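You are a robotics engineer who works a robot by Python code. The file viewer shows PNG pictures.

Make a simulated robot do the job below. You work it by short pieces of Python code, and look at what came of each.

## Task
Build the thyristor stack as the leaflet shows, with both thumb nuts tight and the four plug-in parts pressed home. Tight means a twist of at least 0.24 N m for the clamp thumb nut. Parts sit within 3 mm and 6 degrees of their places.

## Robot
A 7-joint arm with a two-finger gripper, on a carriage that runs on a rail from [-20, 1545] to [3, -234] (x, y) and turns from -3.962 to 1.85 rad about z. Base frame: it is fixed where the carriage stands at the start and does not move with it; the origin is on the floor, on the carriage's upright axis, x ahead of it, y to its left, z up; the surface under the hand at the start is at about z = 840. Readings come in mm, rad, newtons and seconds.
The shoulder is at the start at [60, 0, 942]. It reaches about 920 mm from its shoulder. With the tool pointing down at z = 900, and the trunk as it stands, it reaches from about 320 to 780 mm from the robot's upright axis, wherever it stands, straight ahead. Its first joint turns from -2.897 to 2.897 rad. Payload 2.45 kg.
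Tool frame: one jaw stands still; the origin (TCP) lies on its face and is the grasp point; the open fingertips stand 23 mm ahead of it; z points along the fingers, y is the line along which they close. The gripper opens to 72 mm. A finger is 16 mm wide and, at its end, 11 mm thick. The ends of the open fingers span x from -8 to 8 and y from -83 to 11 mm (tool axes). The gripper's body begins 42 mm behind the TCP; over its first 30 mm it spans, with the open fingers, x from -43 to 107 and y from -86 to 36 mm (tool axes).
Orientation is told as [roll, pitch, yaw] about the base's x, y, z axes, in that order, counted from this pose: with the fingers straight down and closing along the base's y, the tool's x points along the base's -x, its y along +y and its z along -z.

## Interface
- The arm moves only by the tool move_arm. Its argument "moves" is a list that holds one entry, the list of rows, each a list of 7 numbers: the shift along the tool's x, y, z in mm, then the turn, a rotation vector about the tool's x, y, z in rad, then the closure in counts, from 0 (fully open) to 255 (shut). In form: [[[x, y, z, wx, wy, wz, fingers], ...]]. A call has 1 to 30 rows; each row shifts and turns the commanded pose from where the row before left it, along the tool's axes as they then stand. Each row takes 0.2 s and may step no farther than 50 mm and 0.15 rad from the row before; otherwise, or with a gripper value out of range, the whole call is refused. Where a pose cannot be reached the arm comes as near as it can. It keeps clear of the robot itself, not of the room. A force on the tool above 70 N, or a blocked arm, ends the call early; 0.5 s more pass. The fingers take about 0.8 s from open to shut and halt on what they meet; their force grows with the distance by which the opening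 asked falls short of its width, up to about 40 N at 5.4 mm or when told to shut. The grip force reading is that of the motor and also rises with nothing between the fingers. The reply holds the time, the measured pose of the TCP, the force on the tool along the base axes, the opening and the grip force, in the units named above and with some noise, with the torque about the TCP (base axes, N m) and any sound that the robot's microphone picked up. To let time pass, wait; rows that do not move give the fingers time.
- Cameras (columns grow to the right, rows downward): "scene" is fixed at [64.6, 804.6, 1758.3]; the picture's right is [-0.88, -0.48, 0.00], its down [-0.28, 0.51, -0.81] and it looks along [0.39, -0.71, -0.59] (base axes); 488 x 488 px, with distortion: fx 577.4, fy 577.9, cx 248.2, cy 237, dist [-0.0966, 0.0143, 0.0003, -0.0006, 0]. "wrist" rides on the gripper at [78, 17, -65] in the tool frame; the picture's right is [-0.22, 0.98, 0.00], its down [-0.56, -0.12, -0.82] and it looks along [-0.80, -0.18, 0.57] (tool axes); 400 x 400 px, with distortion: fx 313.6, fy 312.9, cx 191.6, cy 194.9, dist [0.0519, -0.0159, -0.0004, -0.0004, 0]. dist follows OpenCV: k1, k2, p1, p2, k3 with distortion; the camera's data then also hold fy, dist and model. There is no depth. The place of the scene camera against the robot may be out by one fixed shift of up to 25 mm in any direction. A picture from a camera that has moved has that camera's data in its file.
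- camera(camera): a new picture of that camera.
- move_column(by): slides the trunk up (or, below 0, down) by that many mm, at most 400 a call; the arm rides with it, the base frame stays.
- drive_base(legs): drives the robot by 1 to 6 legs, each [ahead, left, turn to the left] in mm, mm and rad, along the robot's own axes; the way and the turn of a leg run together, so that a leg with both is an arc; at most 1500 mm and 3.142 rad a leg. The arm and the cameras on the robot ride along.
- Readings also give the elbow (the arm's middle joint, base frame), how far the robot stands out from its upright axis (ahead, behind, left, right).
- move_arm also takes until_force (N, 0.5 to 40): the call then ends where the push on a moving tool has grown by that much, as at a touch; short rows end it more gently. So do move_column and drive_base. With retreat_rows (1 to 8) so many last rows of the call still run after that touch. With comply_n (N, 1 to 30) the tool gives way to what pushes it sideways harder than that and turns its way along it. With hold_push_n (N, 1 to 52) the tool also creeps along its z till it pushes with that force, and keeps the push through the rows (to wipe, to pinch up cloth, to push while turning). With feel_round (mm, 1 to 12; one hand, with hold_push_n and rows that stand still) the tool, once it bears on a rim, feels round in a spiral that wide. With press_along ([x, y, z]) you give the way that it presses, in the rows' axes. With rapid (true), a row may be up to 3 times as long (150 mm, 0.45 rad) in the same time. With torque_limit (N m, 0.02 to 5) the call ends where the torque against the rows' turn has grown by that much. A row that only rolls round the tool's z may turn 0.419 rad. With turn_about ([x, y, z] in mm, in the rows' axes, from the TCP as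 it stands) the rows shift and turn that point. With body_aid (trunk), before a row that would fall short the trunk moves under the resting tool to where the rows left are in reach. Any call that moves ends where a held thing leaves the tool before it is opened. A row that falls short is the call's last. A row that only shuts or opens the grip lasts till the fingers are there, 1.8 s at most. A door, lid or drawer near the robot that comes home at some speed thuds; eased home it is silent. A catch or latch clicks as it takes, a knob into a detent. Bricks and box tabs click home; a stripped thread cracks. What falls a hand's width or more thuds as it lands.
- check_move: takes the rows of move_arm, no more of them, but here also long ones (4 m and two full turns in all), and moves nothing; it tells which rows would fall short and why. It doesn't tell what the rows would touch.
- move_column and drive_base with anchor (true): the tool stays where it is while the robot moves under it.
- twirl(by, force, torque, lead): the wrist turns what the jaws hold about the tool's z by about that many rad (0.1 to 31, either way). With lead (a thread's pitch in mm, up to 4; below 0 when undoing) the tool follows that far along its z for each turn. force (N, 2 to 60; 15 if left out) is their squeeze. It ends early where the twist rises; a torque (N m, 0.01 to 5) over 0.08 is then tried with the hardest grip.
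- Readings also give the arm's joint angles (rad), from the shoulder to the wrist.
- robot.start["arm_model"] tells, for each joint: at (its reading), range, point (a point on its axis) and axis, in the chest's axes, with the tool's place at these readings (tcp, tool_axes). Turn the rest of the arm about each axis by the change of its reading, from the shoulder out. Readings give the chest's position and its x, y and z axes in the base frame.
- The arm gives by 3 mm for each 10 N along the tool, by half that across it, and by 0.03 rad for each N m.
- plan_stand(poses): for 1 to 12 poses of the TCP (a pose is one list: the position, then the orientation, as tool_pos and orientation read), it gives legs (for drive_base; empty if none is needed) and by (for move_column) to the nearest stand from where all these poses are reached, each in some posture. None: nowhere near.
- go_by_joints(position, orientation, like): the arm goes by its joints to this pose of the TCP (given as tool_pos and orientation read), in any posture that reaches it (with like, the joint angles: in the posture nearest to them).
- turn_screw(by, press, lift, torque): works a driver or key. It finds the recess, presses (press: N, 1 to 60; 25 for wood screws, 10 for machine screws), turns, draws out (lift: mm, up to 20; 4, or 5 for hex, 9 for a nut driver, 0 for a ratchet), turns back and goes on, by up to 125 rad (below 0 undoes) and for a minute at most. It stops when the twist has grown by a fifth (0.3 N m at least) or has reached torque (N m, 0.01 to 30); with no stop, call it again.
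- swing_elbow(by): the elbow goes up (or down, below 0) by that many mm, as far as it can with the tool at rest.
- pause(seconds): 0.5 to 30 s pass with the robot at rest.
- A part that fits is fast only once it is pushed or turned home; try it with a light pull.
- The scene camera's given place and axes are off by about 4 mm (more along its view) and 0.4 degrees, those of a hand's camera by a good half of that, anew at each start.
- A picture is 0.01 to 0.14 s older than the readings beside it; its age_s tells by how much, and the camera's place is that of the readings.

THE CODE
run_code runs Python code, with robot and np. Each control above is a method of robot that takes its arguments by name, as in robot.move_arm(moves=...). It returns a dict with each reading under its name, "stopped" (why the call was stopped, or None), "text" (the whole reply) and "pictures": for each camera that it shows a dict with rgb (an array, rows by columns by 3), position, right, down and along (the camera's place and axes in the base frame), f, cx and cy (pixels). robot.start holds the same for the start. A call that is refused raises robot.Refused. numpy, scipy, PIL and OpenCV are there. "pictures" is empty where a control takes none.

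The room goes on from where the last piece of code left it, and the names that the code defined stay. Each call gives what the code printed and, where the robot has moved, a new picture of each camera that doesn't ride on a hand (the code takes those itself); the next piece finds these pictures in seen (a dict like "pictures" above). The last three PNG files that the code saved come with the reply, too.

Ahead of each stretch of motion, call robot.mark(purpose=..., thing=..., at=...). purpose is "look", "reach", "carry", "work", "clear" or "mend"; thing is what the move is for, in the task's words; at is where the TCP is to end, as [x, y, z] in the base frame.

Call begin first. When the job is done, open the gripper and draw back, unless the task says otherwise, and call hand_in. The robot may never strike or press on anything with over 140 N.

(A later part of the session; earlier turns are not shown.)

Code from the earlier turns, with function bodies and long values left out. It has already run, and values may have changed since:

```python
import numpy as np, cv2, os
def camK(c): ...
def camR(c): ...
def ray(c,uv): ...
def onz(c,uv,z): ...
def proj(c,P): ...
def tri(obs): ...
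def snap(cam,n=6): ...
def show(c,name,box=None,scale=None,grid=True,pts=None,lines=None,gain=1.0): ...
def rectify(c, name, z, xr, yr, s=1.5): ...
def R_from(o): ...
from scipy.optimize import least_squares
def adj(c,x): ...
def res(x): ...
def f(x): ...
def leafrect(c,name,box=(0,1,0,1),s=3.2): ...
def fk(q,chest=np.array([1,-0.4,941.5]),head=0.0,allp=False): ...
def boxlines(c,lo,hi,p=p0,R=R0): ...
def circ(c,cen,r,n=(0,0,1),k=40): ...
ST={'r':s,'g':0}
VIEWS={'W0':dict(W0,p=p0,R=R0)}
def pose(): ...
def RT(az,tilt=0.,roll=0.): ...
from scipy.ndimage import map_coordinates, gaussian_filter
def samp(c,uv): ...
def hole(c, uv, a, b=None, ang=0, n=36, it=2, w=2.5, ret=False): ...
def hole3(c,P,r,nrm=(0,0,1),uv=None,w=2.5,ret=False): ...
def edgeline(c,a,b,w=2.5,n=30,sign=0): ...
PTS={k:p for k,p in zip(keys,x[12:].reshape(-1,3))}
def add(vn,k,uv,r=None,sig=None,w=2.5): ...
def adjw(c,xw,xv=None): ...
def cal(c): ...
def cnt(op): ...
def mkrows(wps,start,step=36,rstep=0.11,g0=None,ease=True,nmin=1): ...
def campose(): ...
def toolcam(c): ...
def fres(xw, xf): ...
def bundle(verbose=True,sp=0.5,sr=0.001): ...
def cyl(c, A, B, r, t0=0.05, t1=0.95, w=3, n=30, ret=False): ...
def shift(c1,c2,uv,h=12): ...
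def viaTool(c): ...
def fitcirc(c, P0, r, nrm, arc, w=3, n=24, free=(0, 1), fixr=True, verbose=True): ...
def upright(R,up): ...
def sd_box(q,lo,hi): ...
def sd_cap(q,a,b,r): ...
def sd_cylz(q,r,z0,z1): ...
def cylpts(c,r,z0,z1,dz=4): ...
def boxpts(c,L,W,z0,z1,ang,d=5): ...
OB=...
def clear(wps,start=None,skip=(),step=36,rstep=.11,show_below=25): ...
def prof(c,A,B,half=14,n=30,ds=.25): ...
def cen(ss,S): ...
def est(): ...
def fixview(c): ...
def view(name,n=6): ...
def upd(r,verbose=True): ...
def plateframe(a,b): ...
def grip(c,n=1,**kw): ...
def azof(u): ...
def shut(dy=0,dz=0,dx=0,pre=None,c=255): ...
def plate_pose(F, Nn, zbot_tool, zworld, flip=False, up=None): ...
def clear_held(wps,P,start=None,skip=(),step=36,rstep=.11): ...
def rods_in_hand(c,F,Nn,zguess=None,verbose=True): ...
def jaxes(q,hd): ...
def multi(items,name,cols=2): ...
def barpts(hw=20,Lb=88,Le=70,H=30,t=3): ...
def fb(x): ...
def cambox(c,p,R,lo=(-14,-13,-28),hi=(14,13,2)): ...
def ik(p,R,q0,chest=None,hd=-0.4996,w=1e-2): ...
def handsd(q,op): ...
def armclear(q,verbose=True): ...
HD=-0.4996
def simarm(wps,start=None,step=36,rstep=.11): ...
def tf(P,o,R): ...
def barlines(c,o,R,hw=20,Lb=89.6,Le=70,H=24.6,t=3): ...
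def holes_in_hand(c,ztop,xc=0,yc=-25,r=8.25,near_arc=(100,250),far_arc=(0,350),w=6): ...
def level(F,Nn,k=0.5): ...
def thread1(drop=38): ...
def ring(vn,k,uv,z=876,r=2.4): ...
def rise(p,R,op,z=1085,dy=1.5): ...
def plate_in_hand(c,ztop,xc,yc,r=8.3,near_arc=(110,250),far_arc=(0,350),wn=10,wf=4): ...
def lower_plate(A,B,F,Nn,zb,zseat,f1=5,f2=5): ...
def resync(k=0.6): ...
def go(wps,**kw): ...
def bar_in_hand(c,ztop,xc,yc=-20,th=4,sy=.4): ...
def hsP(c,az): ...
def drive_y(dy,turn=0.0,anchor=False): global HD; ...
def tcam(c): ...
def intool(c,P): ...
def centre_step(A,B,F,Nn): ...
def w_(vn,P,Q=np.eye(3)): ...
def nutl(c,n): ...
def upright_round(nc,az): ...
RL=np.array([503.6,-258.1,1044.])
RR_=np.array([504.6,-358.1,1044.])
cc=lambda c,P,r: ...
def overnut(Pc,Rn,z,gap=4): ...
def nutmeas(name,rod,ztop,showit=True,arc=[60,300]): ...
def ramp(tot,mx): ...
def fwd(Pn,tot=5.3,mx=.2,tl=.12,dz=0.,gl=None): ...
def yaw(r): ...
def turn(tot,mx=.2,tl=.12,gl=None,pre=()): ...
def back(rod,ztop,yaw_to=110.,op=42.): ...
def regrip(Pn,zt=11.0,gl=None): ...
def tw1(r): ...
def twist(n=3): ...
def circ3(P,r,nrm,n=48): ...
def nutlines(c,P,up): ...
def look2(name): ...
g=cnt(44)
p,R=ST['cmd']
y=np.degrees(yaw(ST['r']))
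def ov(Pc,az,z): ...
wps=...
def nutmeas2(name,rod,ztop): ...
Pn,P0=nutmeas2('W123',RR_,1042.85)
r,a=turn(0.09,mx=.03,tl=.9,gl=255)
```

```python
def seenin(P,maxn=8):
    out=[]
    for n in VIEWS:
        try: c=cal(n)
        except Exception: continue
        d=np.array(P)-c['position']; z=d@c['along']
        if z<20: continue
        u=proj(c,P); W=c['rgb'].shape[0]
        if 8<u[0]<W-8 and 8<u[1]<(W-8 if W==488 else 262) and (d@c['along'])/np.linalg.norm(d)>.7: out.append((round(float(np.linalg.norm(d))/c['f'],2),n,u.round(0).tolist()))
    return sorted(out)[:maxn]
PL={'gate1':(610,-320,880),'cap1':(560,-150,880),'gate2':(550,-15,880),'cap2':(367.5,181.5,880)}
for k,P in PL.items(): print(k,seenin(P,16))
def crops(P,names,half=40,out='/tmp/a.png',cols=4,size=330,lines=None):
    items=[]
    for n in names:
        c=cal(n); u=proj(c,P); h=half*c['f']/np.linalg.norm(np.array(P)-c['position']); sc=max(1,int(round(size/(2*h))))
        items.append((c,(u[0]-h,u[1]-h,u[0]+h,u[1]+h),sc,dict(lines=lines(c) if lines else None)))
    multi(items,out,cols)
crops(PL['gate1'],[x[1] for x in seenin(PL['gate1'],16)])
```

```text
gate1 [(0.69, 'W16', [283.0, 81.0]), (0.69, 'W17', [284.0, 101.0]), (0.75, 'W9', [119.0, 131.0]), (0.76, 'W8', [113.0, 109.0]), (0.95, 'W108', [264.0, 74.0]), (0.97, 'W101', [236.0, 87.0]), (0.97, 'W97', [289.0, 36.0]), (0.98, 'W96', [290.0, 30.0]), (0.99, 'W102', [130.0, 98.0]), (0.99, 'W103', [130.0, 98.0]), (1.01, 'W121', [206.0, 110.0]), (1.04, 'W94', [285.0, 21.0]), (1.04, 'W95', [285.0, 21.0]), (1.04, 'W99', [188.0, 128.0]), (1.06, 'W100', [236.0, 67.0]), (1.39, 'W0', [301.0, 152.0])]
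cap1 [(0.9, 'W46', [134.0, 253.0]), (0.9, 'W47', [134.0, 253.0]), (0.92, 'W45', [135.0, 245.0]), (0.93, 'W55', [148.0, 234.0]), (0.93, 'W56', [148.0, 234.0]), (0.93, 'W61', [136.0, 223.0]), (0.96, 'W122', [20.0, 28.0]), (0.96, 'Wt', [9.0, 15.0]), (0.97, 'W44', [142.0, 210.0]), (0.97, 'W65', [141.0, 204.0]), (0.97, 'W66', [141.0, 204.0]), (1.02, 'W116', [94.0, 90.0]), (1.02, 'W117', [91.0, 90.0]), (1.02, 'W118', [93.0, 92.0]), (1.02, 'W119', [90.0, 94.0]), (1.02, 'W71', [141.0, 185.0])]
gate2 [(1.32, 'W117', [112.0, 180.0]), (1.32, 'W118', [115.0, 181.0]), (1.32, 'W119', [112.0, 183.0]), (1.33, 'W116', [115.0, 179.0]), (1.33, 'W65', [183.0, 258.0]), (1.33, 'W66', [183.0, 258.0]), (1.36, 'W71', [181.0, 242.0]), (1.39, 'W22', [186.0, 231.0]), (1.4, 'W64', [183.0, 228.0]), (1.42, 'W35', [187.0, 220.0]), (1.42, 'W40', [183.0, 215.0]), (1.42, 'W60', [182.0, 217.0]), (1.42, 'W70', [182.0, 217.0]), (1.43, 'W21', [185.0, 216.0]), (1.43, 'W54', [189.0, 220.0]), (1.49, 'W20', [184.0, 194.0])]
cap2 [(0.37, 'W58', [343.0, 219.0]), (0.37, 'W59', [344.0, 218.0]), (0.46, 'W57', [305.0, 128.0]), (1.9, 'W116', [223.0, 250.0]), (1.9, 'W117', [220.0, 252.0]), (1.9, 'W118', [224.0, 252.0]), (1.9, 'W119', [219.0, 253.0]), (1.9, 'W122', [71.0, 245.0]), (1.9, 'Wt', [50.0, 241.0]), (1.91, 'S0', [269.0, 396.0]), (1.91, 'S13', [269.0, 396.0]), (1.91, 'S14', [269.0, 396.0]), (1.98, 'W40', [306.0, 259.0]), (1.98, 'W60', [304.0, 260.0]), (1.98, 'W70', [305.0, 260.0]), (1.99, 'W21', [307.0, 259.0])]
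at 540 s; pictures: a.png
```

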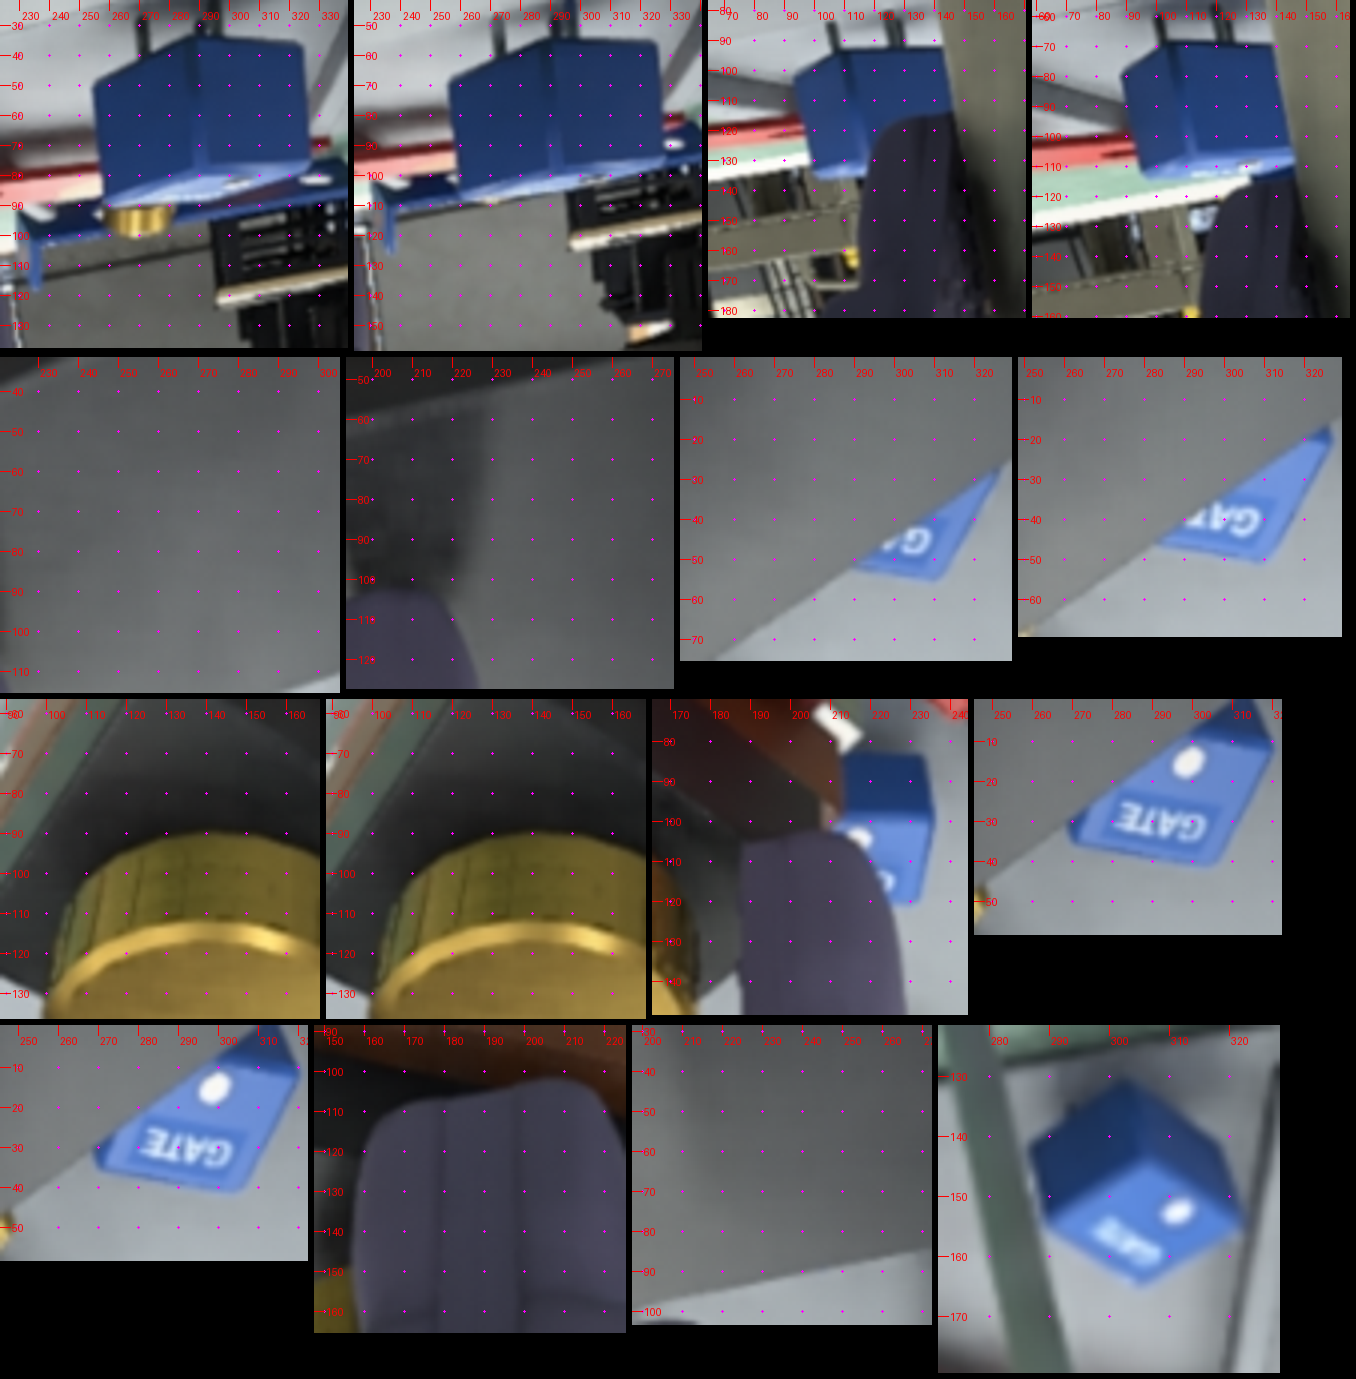

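```python
for uv in [(304,143.5),(321,155),(304,165),(287.5,155),(309.8,152.5)]: print(onz(cal('W0'),uv,884).round(1))
for uv in [(321,10.5),(306,41.5),(271,35.5),(298.8,15.3)]: print(onz(cal('W95'),uv,884).round(1))
print(tri([(cal('W0'),(309.8,152.5)),(cal('W95'),(298.8,15.3))]))
def boxc(x):
    cx,cy,az,L,W,zt,zb=x; a=np.radians(az); e1=np.array([np.cos(a),np.sin(a),0]); e2=np.array([-np.sin(a),np.cos(a),0])
    return np.array([[cx,cy,z]+e1*s1*L/2+e2*s2*W/2 for z in (zt,zb) for s1,s2 in [(1,1),(-1,1),(-1,-1),(1,-1)]])
BE=[(0,1),(1,2),(2,3),(3,0),(4,5),(5,6),(6,7),(7,4),(0,4),(1,5),(2,6),(3,7)]
BF=[(0,1,2,3),(7,6,5,4),(0,4,5,1),(1,5,6,2),(2,6,7,3),(3,7,4,0)]
def visedges(c,C):
    cen=C.mean(0); vis={}
    for f in BF:
        m=C[list(f)].mean(0); n=m-cen
        if n@(c['position']-m)>0:
            for i in range(4):
                e=tuple(sorted((f[i],f[(i+1)%4]))); vis[e]=vis.get(e,0)+1
    return vis
def blines(c,C): return [proj(c,np.linspace(C[a],C[b],6)) for (a,b) in visedges(c,C)]
```

```text
[ 590.6 -318.6  884. ]
[ 617.5 -296.   884. ]
[ 633.2 -315.7  884. ]
[ 607.7 -337.6  884. ]
[ 609.3 -310.3  884. ]
[ 619.2 -293.3  884. ]
[ 636.5 -313.3  884. ]
[ 611.1 -334.7  884. ]
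[ 610.9 -308.9  884. ]
(array([ 612.789, -309.219,  880.904]), [array([ 0.1, -0.1]), array([-0.1,  0.2])])
at 540 s; pictures: none, as the robot has not moved
```

```python
def fitbox(x0,cams,free=(0,1,2,3,4,5,6),w=2.5,col='b',it=4,sil_only=False,verbose=True,mk=boxc):
    x=np.array(x0,float); free=list(free)
    for k in range(it):
        obs=[]; C=mk(x); ww=w if k<2 else min(w,1.8)
        for c in cams:
            for (a,b),cntf in visedges(c,C).items():
                if cntf==2 and (sil_only or not (a<4 and b<4)): continue
                ts=np.linspace(.18,.82,9); E=proj(c,C[a]+ts[:,None]*(C[b]-C[a])); D=E[-1]-E[0]; n=np.linalg.norm(D)
                if n<4: continue
                N=np.array([-D[1],D[0]])/n; H=c['rgb'].shape[0]
                ss=np.arange(-ww,ww+.01,.1); ok=(E.min(1)>ww+1)&(E.max(1)<H-ww-2)
                if not ok.any(): continue
                S=samp(c,E[:,None]+ss[None,:,None]*N[None,None]).astype(float)
                f=(S[...,2]-S[...,0]) if col=='b' else (S[...,0]+S[...,1])/2-S[...,2]
                G=gaussian_filter(np.linalg.norm(np.gradient(S,axis=1),axis=2),(0,2)); j=G.argmax(1)
                ok&=(j>1)&(j<len(ss)-2)&(f.max(1)>(38 if col=='b' else 55))&(G.max(1)>.8)
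                for i in np.where(ok)[0]: obs.append((c,a,b,ts[i],E[i]+ss[j[i]]*N,N))
        def res(v):
            xx=x.copy(); xx[free]=v; C=mk(xx)
            return np.array([(proj(c,C[a]+t*(C[b]-C[a]))-u)@N for c,a,b,t,u,N in obs])
        so=least_squares(res,x[free],loss='cauchy',f_scale=.5); x[free]=so.x
    if verbose: print('   box',x.round(2),'n',len(obs),'med',np.median(np.abs(so.fun)).round(2))
    return x
names=['W16','W17','W8','W9','W0','W95','W121','W96','S0']
G1=fitbox([614,-315,40,35,26,882,857],[cal(n) for n in names],w=4)
crops(np.r_[G1[:2],872],names,half=34,cols=3,size=440,lines=lambda c:blines(c,boxc(G1)))
```

```text
box [ 616.21 -314.22   39.43   33.45   26.8   882.65  856.32] n 335 med 0.44
at 540 s; pictures: a.png
```

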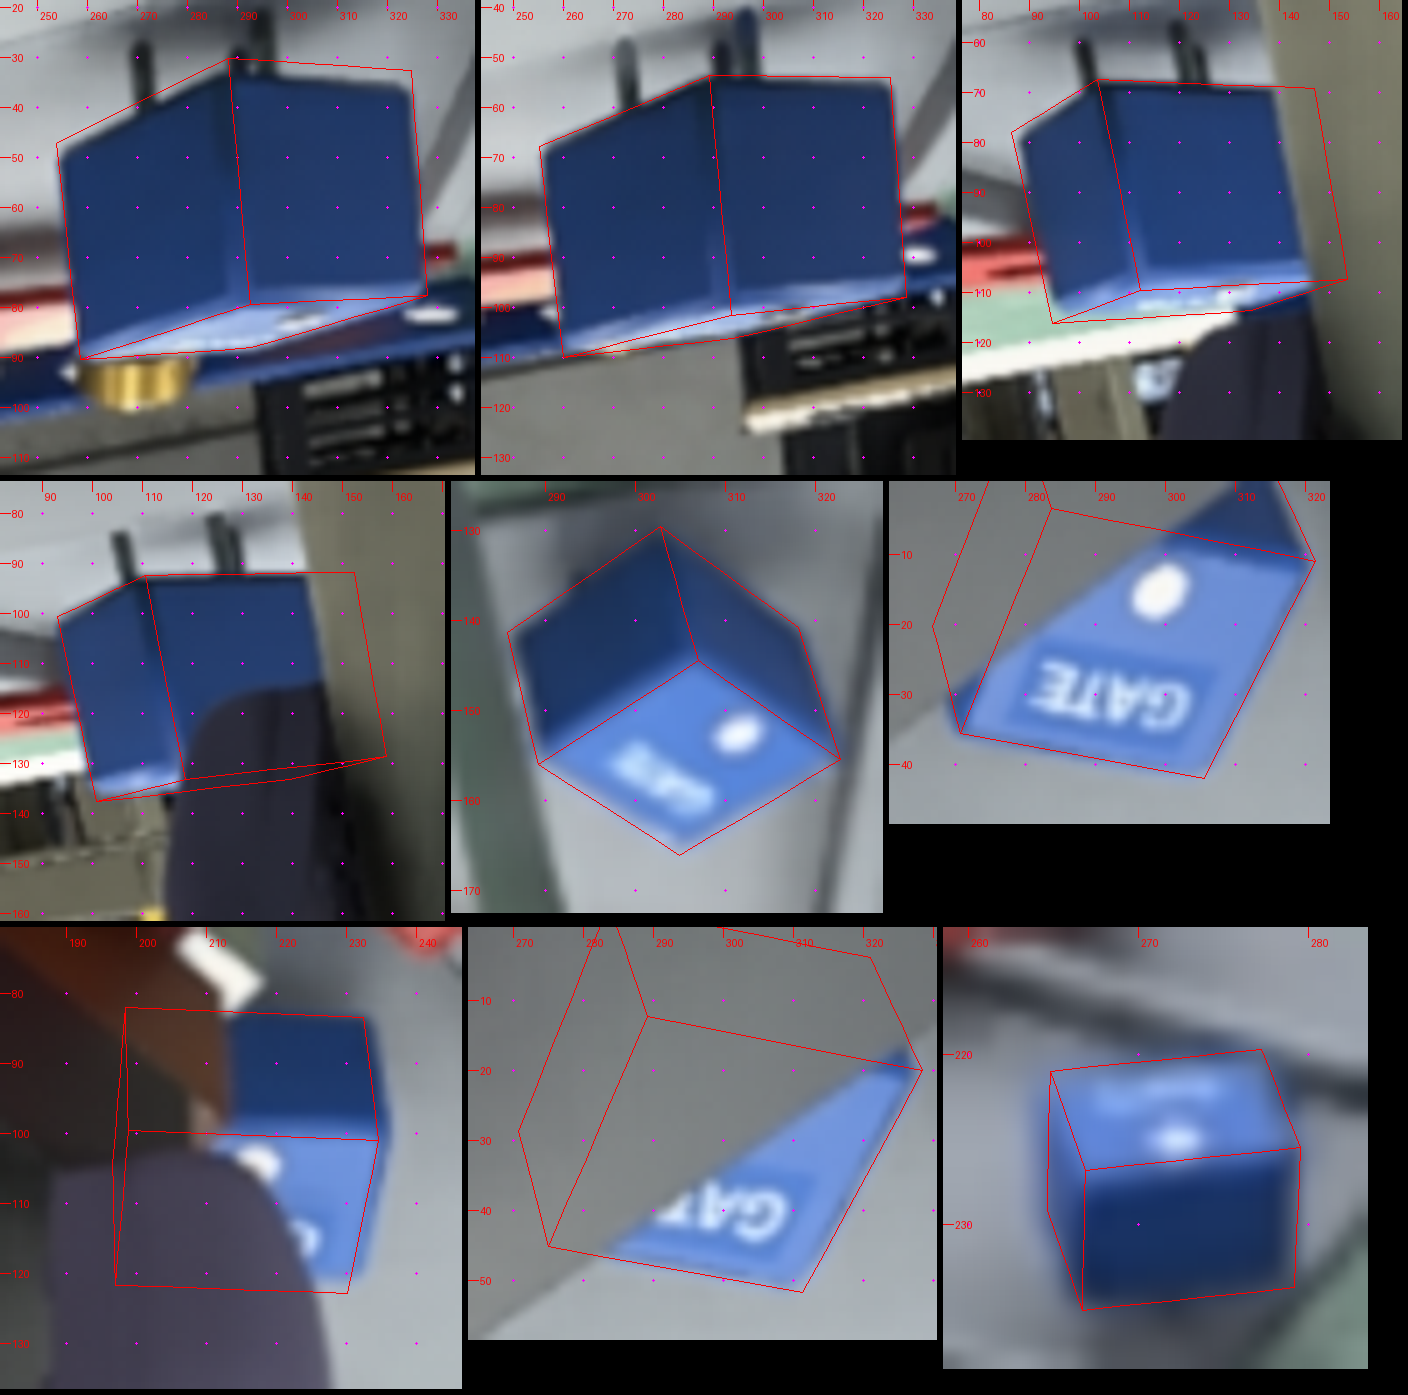

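```python
def gpins(x,off=0.):
    a=np.radians(x[2]); e1=np.array([np.cos(a),np.sin(a),0]); e2=np.array([-np.sin(a),np.cos(a),0])
    return [np.array([[x[0],x[1],z]+e1*u+e2*(v+off) for z in (x[6],x[6]-10)]) for u,v in [(9,-5.5),(-9,-5.5),(0,5.5)]]
G1=fitbox(G1,[cal(n) for n in ['W17','W9','W0','W95','W121','W16','W8']],w=2)
items=[]
for n in ['W17','W9','W16','W8']:
    c=cal(n); u=proj(c,np.r_[G1[:2],858]); items.append((c,(u[0]-45,u[1]-25,u[0]+45,u[1]+25),7,dict(lines=blines(c,boxc(G1))+[proj(c,L) for L in gpins(G1)])))
multi(items,'/tmp/a.png')
crops(PL['cap1'],['W46','W55','W61','W44','W65','W116','W71','S0'],half=42,out='/tmp/b.png')
crops(PL['gate2'],['W119','W66','W71','W22','W64','W40','W20','S0'],half=36,out='/tmp/c.png')
```

```text
box [ 616.37 -314.05   36.89   34.2    26.92  882.64  856.33] n 278 med 0.46
at 540 s; pictures: a.png, b.png, c.png
```

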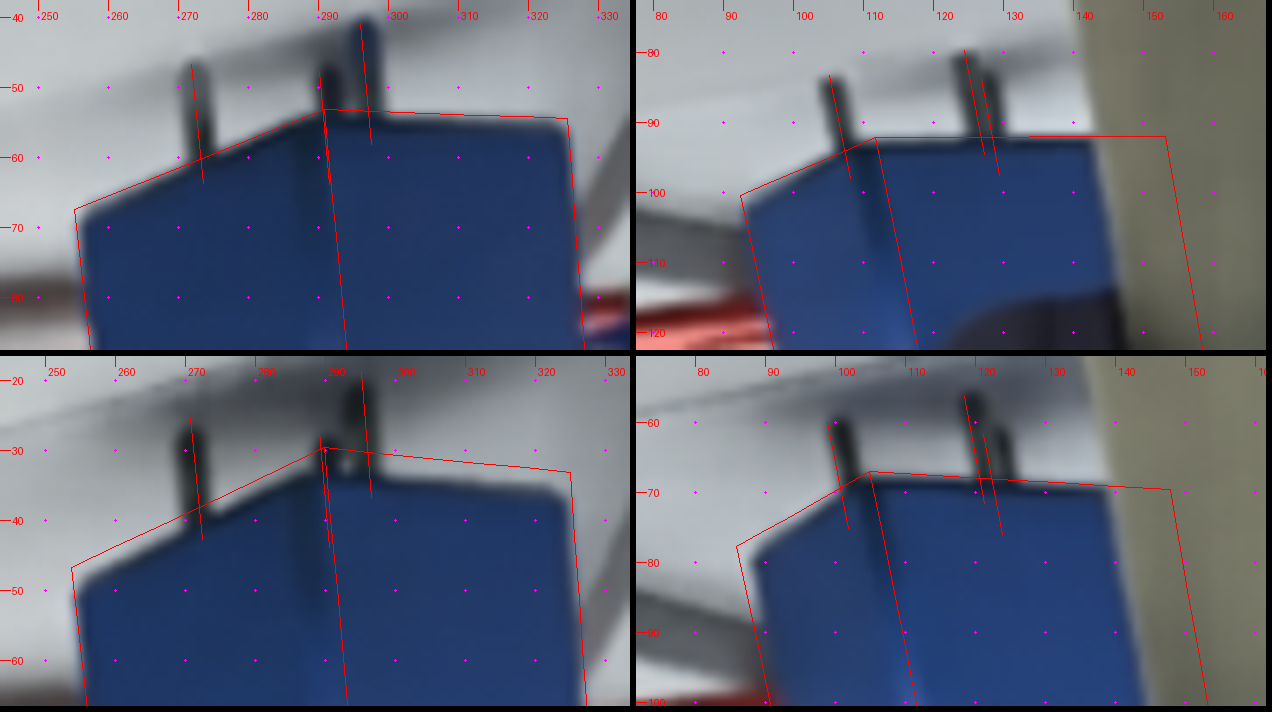

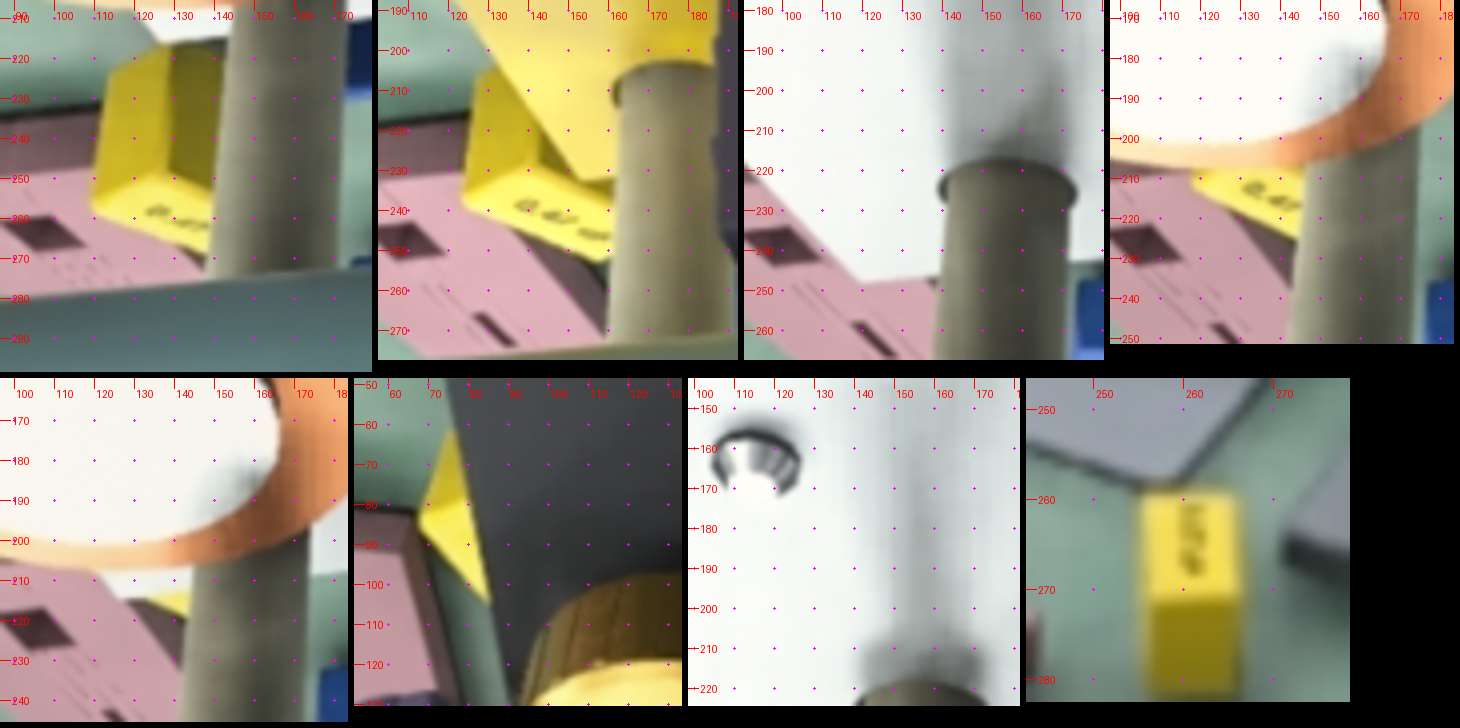

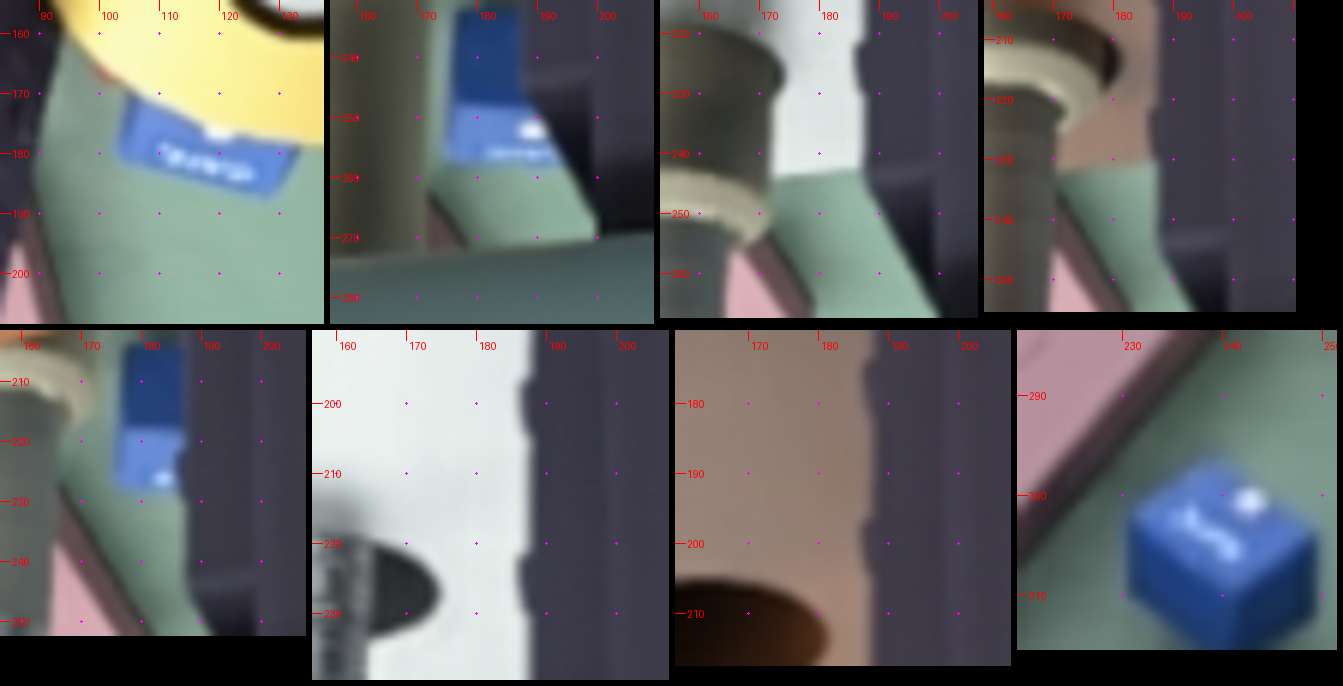

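```python
s=cal('S14')
print([onz(s,uv,884.5).round(1) for uv in [(255.5,259.3),(265.5,259),(266,270.8),(256,271.3)]])
print([onz(s,uv,877).round(1) for uv in [(239.3,296.3),(249.5,303.7),(241.3,309.5),(230.7,302.2),(242.8,300.5)]])
P=np.array([onz(s,uv,884.5) for uv in [(255.5,259.3),(265.5,259),(266,270.8),(256,271.3)]]); d=P[3]+P[2]-P[0]-P[1]
n1=['W46','W55','W116','W119','S14','S0']
C1=fitbox([*P.mean(0)[:2],np.degrees(np.arctan2(d[1],d[0])),42,24,884.5,850.5],[cal(n) for n in n1],free=(0,1,2),col='y',w=3)
P=np.array([onz(s,uv,877) for uv in [(239.3,296.3),(249.5,303.7),(241.3,309.5),(230.7,302.2)]]); d=P[1]+P[2]-P[0]-P[3]
n2_=['W119','W66','W64','W102','S14','S0']
G2=fitbox([*P.mean(0)[:2],np.degrees(np.arctan2(d[1],d[0])),34,27.5,876.6,850.4],[cal(n) for n in n2_],free=(0,1,2),w=3)
n3=['W57','W58','S14']
C2=fitbox([367.5,181.5,13.6,42,24,884.5,850.5],[cal(n) for n in n3],col='y',w=3)
crops(np.r_[C1[:2],870],n1,half=40,cols=3,size=400,lines=lambda c:blines(c,boxc(C1)))
crops(np.r_[G2[:2],865],n2_,half=34,cols=3,size=400,lines=lambda c:blines(c,boxc(G2)),out='/tmp/b.png')
def cpins(x):
    a=np.radians(x[2]); e1=np.array([np.cos(a),np.sin(a),0])
    return [np.array([[x[0],x[1],z]+e1*u for z in (x[6],x[6]-10)]) for u in (13,-13)]
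crops(np.r_[C2[:2],865],n3,half=38,cols=3,size=460,lines=lambda c:blines(c,boxc(C2))+[proj(c,L) for L in cpins(C2)],out='/tmp/c.png')
```

```text
[array([ 580.8, -158.5,  884.5]), array([ 560.4, -171.2,  884.5]), array([ 538.8, -132.7,  884.5]), array([ 558.3, -119.7,  884.5])]
[array([553.5, -33. , 877. ]), array([521.9, -23. , 877. ]), array([528.5,   1.8, 877. ]), array([560.4,  -7. , 877. ]), array([539.9, -24.8, 877. ])]
   box [ 559.23 -145.69  120.41   42.     24.    884.5   850.5 ] n 238 med 0.3
   box [542.11 -15.64 161.28  34.    27.5  876.6  850.4 ] n 261 med 0.29
   box [367.21 181.65  14.24  43.83  23.3  884.54 849.5 ] n 130 med 0.3
at 540 s; pictures: a.png, b.png, c.png
```

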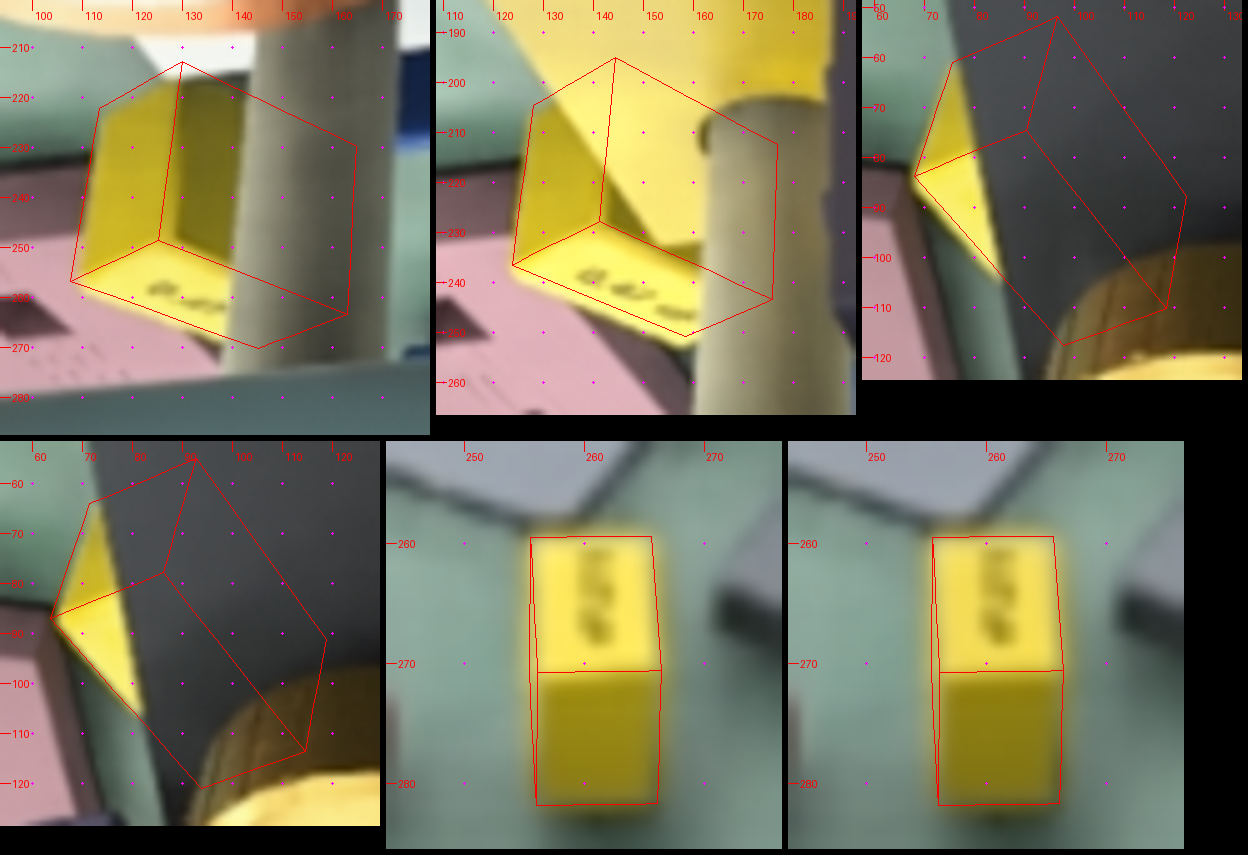

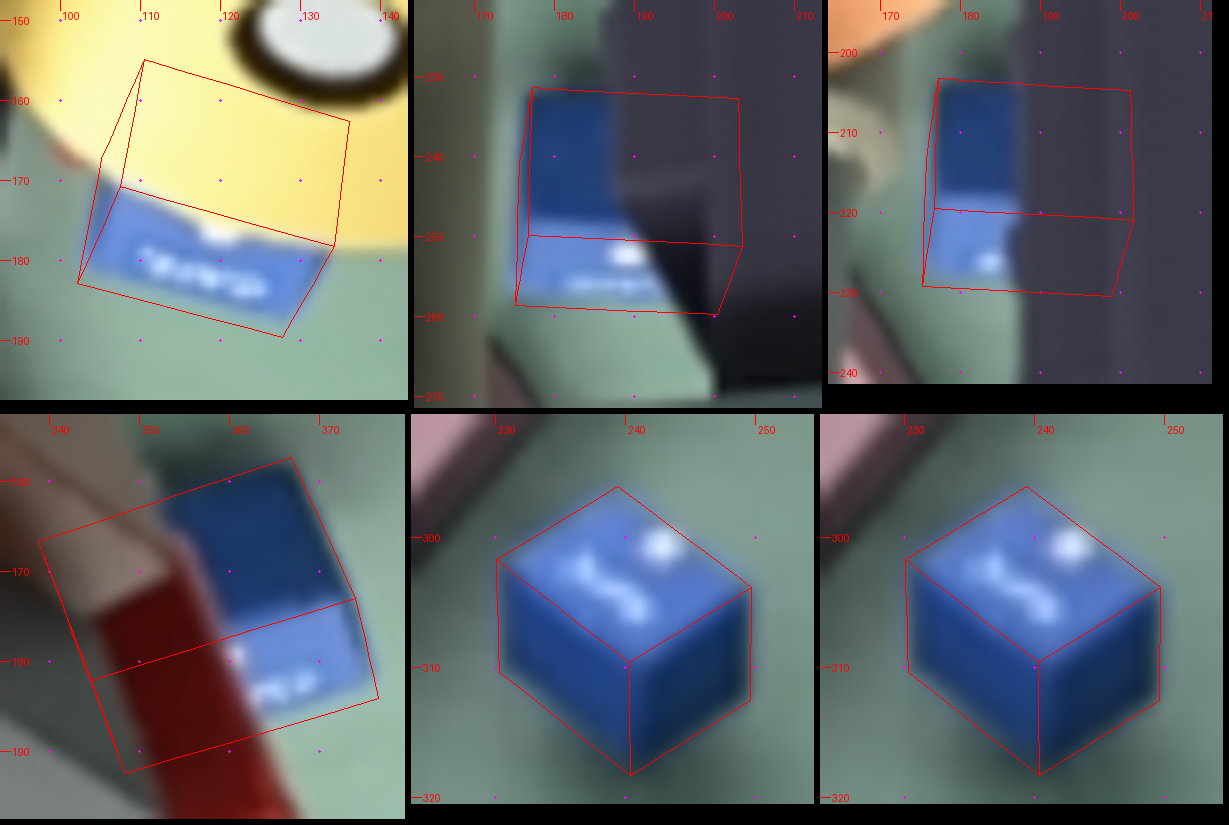

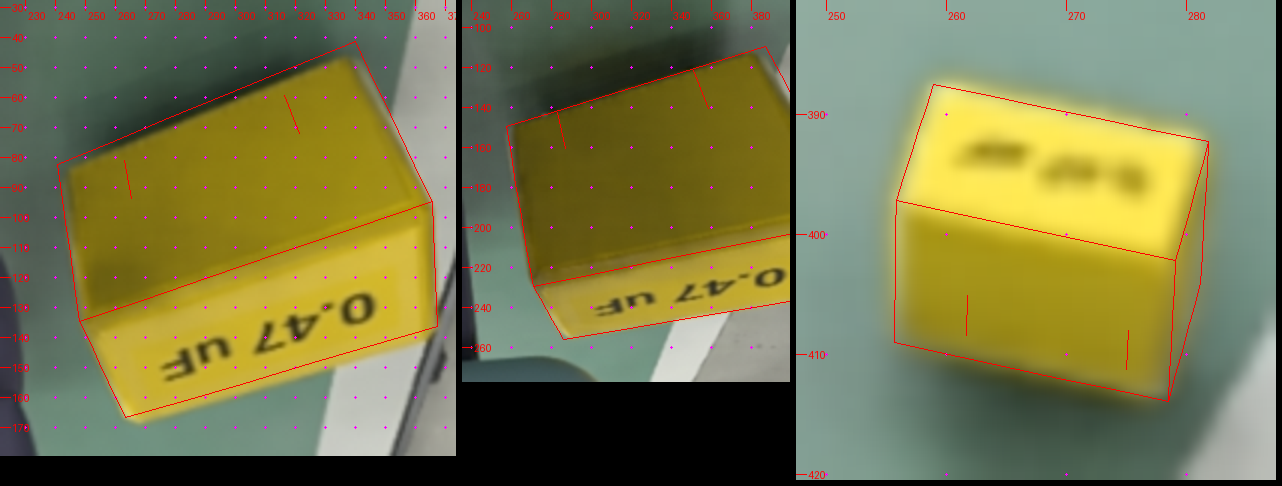

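```python
def rd(n,a,b,z):
    d=onz(cal(n),b,z)-onz(cal(n),a,z); return round(np.degrees(np.arctan2(d[1],d[0])))
print('cap1 text',rd('W55',(137,238),(160,247),884.5),'cap2 text',rd('W57',(338,130),(270,150),884.5),'gate1 text',rd('W95',(302,32),(282,29),882))
G1[2]=38.5-180; G2[2]-=180
for k,X in [('gate1',G1),('gate2',G2),('cap1',C1),('cap2',C2)]:
    OB[k]=boxpts(X[:2],X[3],X[4],X[6]-10,X[5],X[2],3)
print({k:np.round(v,1) for k,v in PTS.items() if k[:2] in('c4','g3','g2','so')})
g=cnt(42); ST['cmd']=est(); p,R=ST['cmd']; y=np.degrees(yaw(ST['r']))
def gpose(X,gap=5.,dz=6.):
    Rg=RT(X[2]); return np.r_[X[:2],X[5]+dz]+Rg[:,1]*(X[4]/2+gap),Rg
pg,Rg=gpose(G1); print(pg)
wps=[(p+R[:,1]*4+[0,0,3],R,g),(p+R[:,1]*4+[0,0,30],RT(y-4),g),(np.array([590,-365,1090.]),RT(y-35),g),(pg+[14,-18,130],RT(G1[2]+4),g),(pg+[0,0,38],Rg,g)]
ST['g']=g; clear(wps+[(pg,Rg)],start=ST['cmd'],rstep=.13,skip=('nut1',),show_below=35); simarm(wps+[(pg,Rg)],rstep=.13); go(wps+[(pg,Rg)],dry=True,rstep=.13)
Rs=RT(-89.4); ps=np.array([417.3,-336,875.8+26+6])+Rs[:,1]*13.5
clear([(ps,Rs)],start=(ps+[0,0,60],Rs),show_below=35); ST['g']=255
print(ik(ps,Rs,np.array([-0.9,.6,-.8,2.2,.3,1,.5]),hd=HD))
```

```text
cap1 text 123 cap2 text 13 gate1 text -139
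{'so1': array([ 418.4, -406.4,  875.4]), 'so2': array([ 418. , -380.7,  875.4]), 'c4a': array([ 416.6, -238.7,  875.7]), 'c4b': array([ 416.2, -212.6,  875.6]), 'g2b': array([ 422.4, -327. ,  875.2]), 'g3a': array([ 422.1, -291.3,  875.6]), 'g3f': array([ 411.1, -282.6,  875.6]), 'g3b': array([ 422. , -273.5,  875.6])}
[ 627.864 -328.497  888.644]
  clearances [((5.0, 14), ('gate1', 'fix')), ((8.5, 0.25), ('stack', 'fix')), ((9.5, 0.25), ('stack', 'mov')), ((10.2, 14), ('gate1', 'mov')), ((10.8, 14), ('rack', 'mov')), ((11.3, 14), ('stack', 'body')), ((13.6, 0.25), ('rodR', 'fix')), ((18.0, 1), ('rodR', 'mov'))] rows 14
   sim q [-0.97  1.28 -1.09  1.55  0.87  1.31  1.17] err 0.0 min arm clear 58
   arm clear {'upper': 175, 'hub': 171, 'root': 102, 'fore': 58} elbow [ 423. -111. 1202.]
14 every row is in reach
  clearances [((7.8, 3), ('sockets', 'fix')), ((10.5, 3), ('stack', 'flange')), ((11.3, 2), ('stack', 'cam')), ((13.6, 3), ('sockets', 'mov')), ((17.2, 3), ('stack', 'body')), ((18.5, 2.5), ('stack', 'brk')), ((25.8, 3), ('base', 'fix')), ((26.1, 3), ('base', 'mov'))] rows 3
(array([-0.685,  0.729, -0.486,  2.275,  0.919,  0.43 ,  0.267]), np.float64(0.00014499684167683556))
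at 540 s; pictures: scene
```

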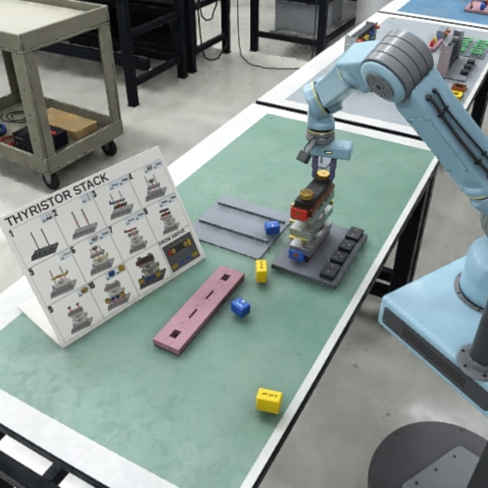

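```python
def armclear(q,verbose=True):
    a,B,J=fk(np.array(q),np.array(ST['r']['chest position']),HD,allp=True); ax=jaxes(q,HD)
    S=OB['stack']; P=np.vstack([OB['nutL'],OB['nut1'],OB['leaf'],S[S[:,2]>985]])
    d={'upper':sd_cap(P,J[1],J[3],52).min(),'hub':sd_cap(P,J[3]-ax[3]*35,J[3]+ax[3]*35,50).min(),'root':sd_cap(P,J[3],J[4],48).min(),'fore':sd_cap(P,J[4],J[5],40).min()}
    if verbose: print('   arm clear',{k:round(v) for k,v in d.items()},'elbow',J[3].round())
    return min(d.values())
robot.mark(purpose='reach',thing='blue gate plug-in',at=pg.tolist())
grip(g)
r=go(wps,rstep=.13); armclear(r['joint angles']); simarm([(pg,Rg)])
def pfit(name,X,col,free=(0,1,2),w=4,half=36,out='/tmp/a.png'):
    view(name); c=cal(name); Y=fitbox(X,[c],free=free,col=col,w=w,it=5)
    u=proj(c,np.r_[Y[:2],(Y[5]+Y[6])/2]); h=half*c['f']/np.linalg.norm(np.r_[Y[:2],Y[5]]-c['position'])
    show(c,out,(u[0]-h,u[1]-h,u[0]+h,u[1]+h),max(2,int(500/h)),lines=blines(c,boxc(Y)))
    return Y
Y=pfit('W124',G1,'b')
```

```text
t 540.3 pos [520.1, -355.0, 1054.2] F [0.76, -0.62, -0.3] T [-0.01, -0.01, 0.01] open 42.0 gf 0.0 q [-0.97  0.69 -0.97  1.9   0.41  1.1   0.22] 
t 543.3 pos [630.1, -331.4, 926.2] F [0.7, 0.4, -0.3] T [0.01, -0.01, -0.01] open 42.0 gf 0.0 q [-0.97  1.22 -1.12  1.55  0.79  1.37  1.19] 
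   rows 13 est [ 629.8 -331.6  927.2] err [ 2.  -3.1  0.5] [ -0.9   2.7 -17.4] est-cmd [ 2.  -3.1  0.5]
   arm clear {'upper': 185, 'hub': 176, 'root': 122, 'fore': 78} elbow [ 416. -113. 1226.]
   sim q [-0.97  1.28 -1.09  1.55  0.87  1.31  1.17] err 0.0 min arm clear 50
   arm clear {'upper': 166, 'hub': 157, 'root': 96, 'fore': 50} elbow [ 423. -112. 1202.]
   box [ 617.4  -313.57 -140.99   34.2    26.92  882.64  856.33] n 52 med 0.46
at 543 s; pictures: scene, a.png
```

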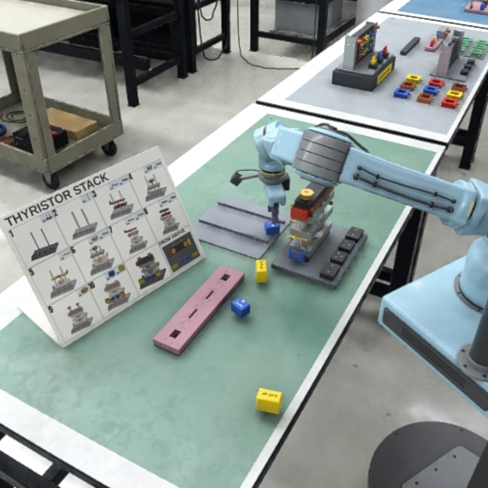

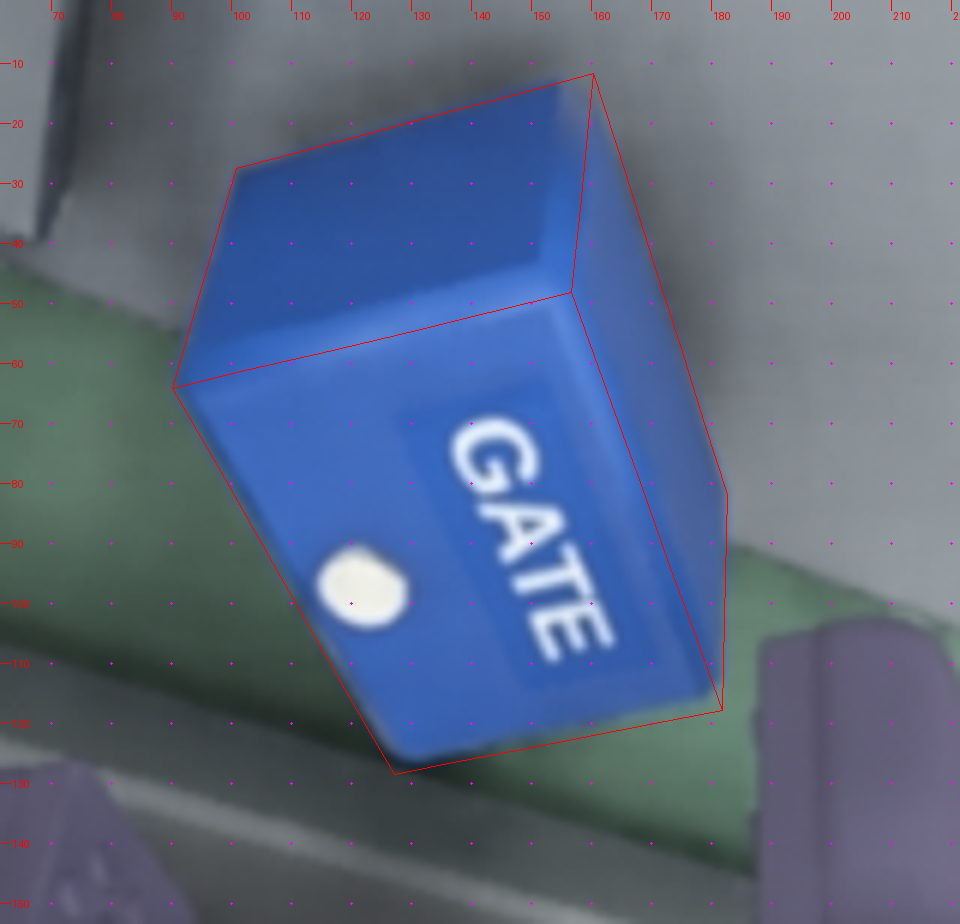

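```python
def rsil(c,x,rr,ts=np.linspace(.12,.88,11),mk=boxc,edges=None):
    xi=np.array(x,float); xi[3]-=2*rr; xi[4]-=2*rr; xi[5]-=rr; xi[6]+=rr; C=mk(xi); cen=C.mean(0); out={}
    for (a,b) in (edges or [e for e,n in visedges(c,C).items() if n==1]):
        P=C[a]+ts[:,None]*(C[b]-C[a]); n=np.cross(C[b]-C[a],C[a]-c['position']); n/=np.linalg.norm(n)
        if n@(C[a]-cen)<0: n=-n
        out[(a,b)]=proj(c,P+rr*n)
    return out
def fitr(x0,cams,free=(0,1,2),rr=1.5,w=3,col='b',it=4,verbose=True,mk=boxc,ret=False):
    x=np.array(x0,float); free=list(free)
    for k in range(it):
        obs=[]; ww=w if k<2 else min(w,2)
        for c in cams:
            for e,E in rsil(c,x,rr,mk=mk).items():
                D=E[-1]-E[0]; n=np.linalg.norm(D)
                if n<4: continue
                N=np.array([-D[1],D[0]])/n; H=c['rgb'].shape[0]
                if N@(E.mean(0)-proj(c,mk(x).mean(0)))<0: N=-N
                ss=np.arange(-ww,ww+.01,.1); ok=(E.min(1)>ww+1)&(E.max(1)<H-ww-2)
                if not ok.any(): continue
                S=samp(c,E[:,None]+ss[None,:,None]*N[None,None]).astype(float)
                f=(S[...,2]-S[...,0]) if col=='b' else (S[...,0]+S[...,1])/2-S[...,2]
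                G=gaussian_filter(np.linalg.norm(np.gradient(S,axis=1),axis=2),(0,2)); j=G.argmax(1)
                ok&=(j>1)&(j<len(ss)-2)&(f[:,0]>(30 if col=='b' else 45))&(f[:,0]-f[:,-1]>12)&(G.max(1)>.6)
                fin=(S[:,-1,2]-S[:,-1,1]>12)&(S[:,-1,0]>S[:,-1,1]-2)   # purple finger outside
                ok&=~fin
                if ok.sum()>=3: obs.append((c,e,np.where(ok)[0],(E+ss[j][:,None]*N)[ok],N))
        def res(v):
            xx=x.copy(); xx[free]=v
            return np.concatenate([(rsil(c,xx,rr,mk=mk,edges=[e])[e][i]-u)@N for c,e,i,u,N in obs])
        so=least_squares(res,x[free],loss='cauchy',f_scale=.4); x[free]=so.x
    if verbose: print('   rbox',x.round(2),'n',len(so.fun),'edges',len(obs),'med',np.median(np.abs(so.fun)).round(2))
    if ret: return x,np.vstack([o[3] for o in obs])
    return x
for rr in (1,1.5,2):
    Y=fitr([617,-314,-141,34,28,882.6,856.6],[cal(n) for n in ['W124','W17','W9','W95','W0']],free=range(7),rr=rr)
Y,pts=fitr([617,-314,-141,34,28,882.6,856.6],[cal('W124')],free=(0,1,2),rr=1.5,ret=True)
c=cal('W124'); D=onz(c,(122.0,97.3),882.8); a=np.radians(Y[2]); print('dot',D, (D[:2]-Y[:2])@[np.cos(a),np.sin(a)],(D[:2]-Y[:2])@[-np.sin(a),np.cos(a)])
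show(c,'/tmp/a.png',(70,0,210,140),7,pts=pts,lines=list(rsil(c,Y,1.5).values()))
```

```text
rbox [ 616.79 -313.8  -141.41   35.8    27.03  881.99  856.17] n 241 edges 24 med 0.3
   rbox [ 616.74 -313.78 -141.47   36.13   27.28  882.02  856.1 ] n 241 edges 24 med 0.29
   rbox [ 616.73 -313.75 -141.46   36.37   27.54  882.06  856.02] n 239 edges 23 med 0.29
   rbox [ 617.96 -313.35 -141.8    34.     28.    882.6   856.6 ] n 61 edges 6 med 0.37
dot [ 612.398 -307.141  882.8  ] 0.5337396993075092 -8.323685492369771
at 543 s; pictures: a.png
```

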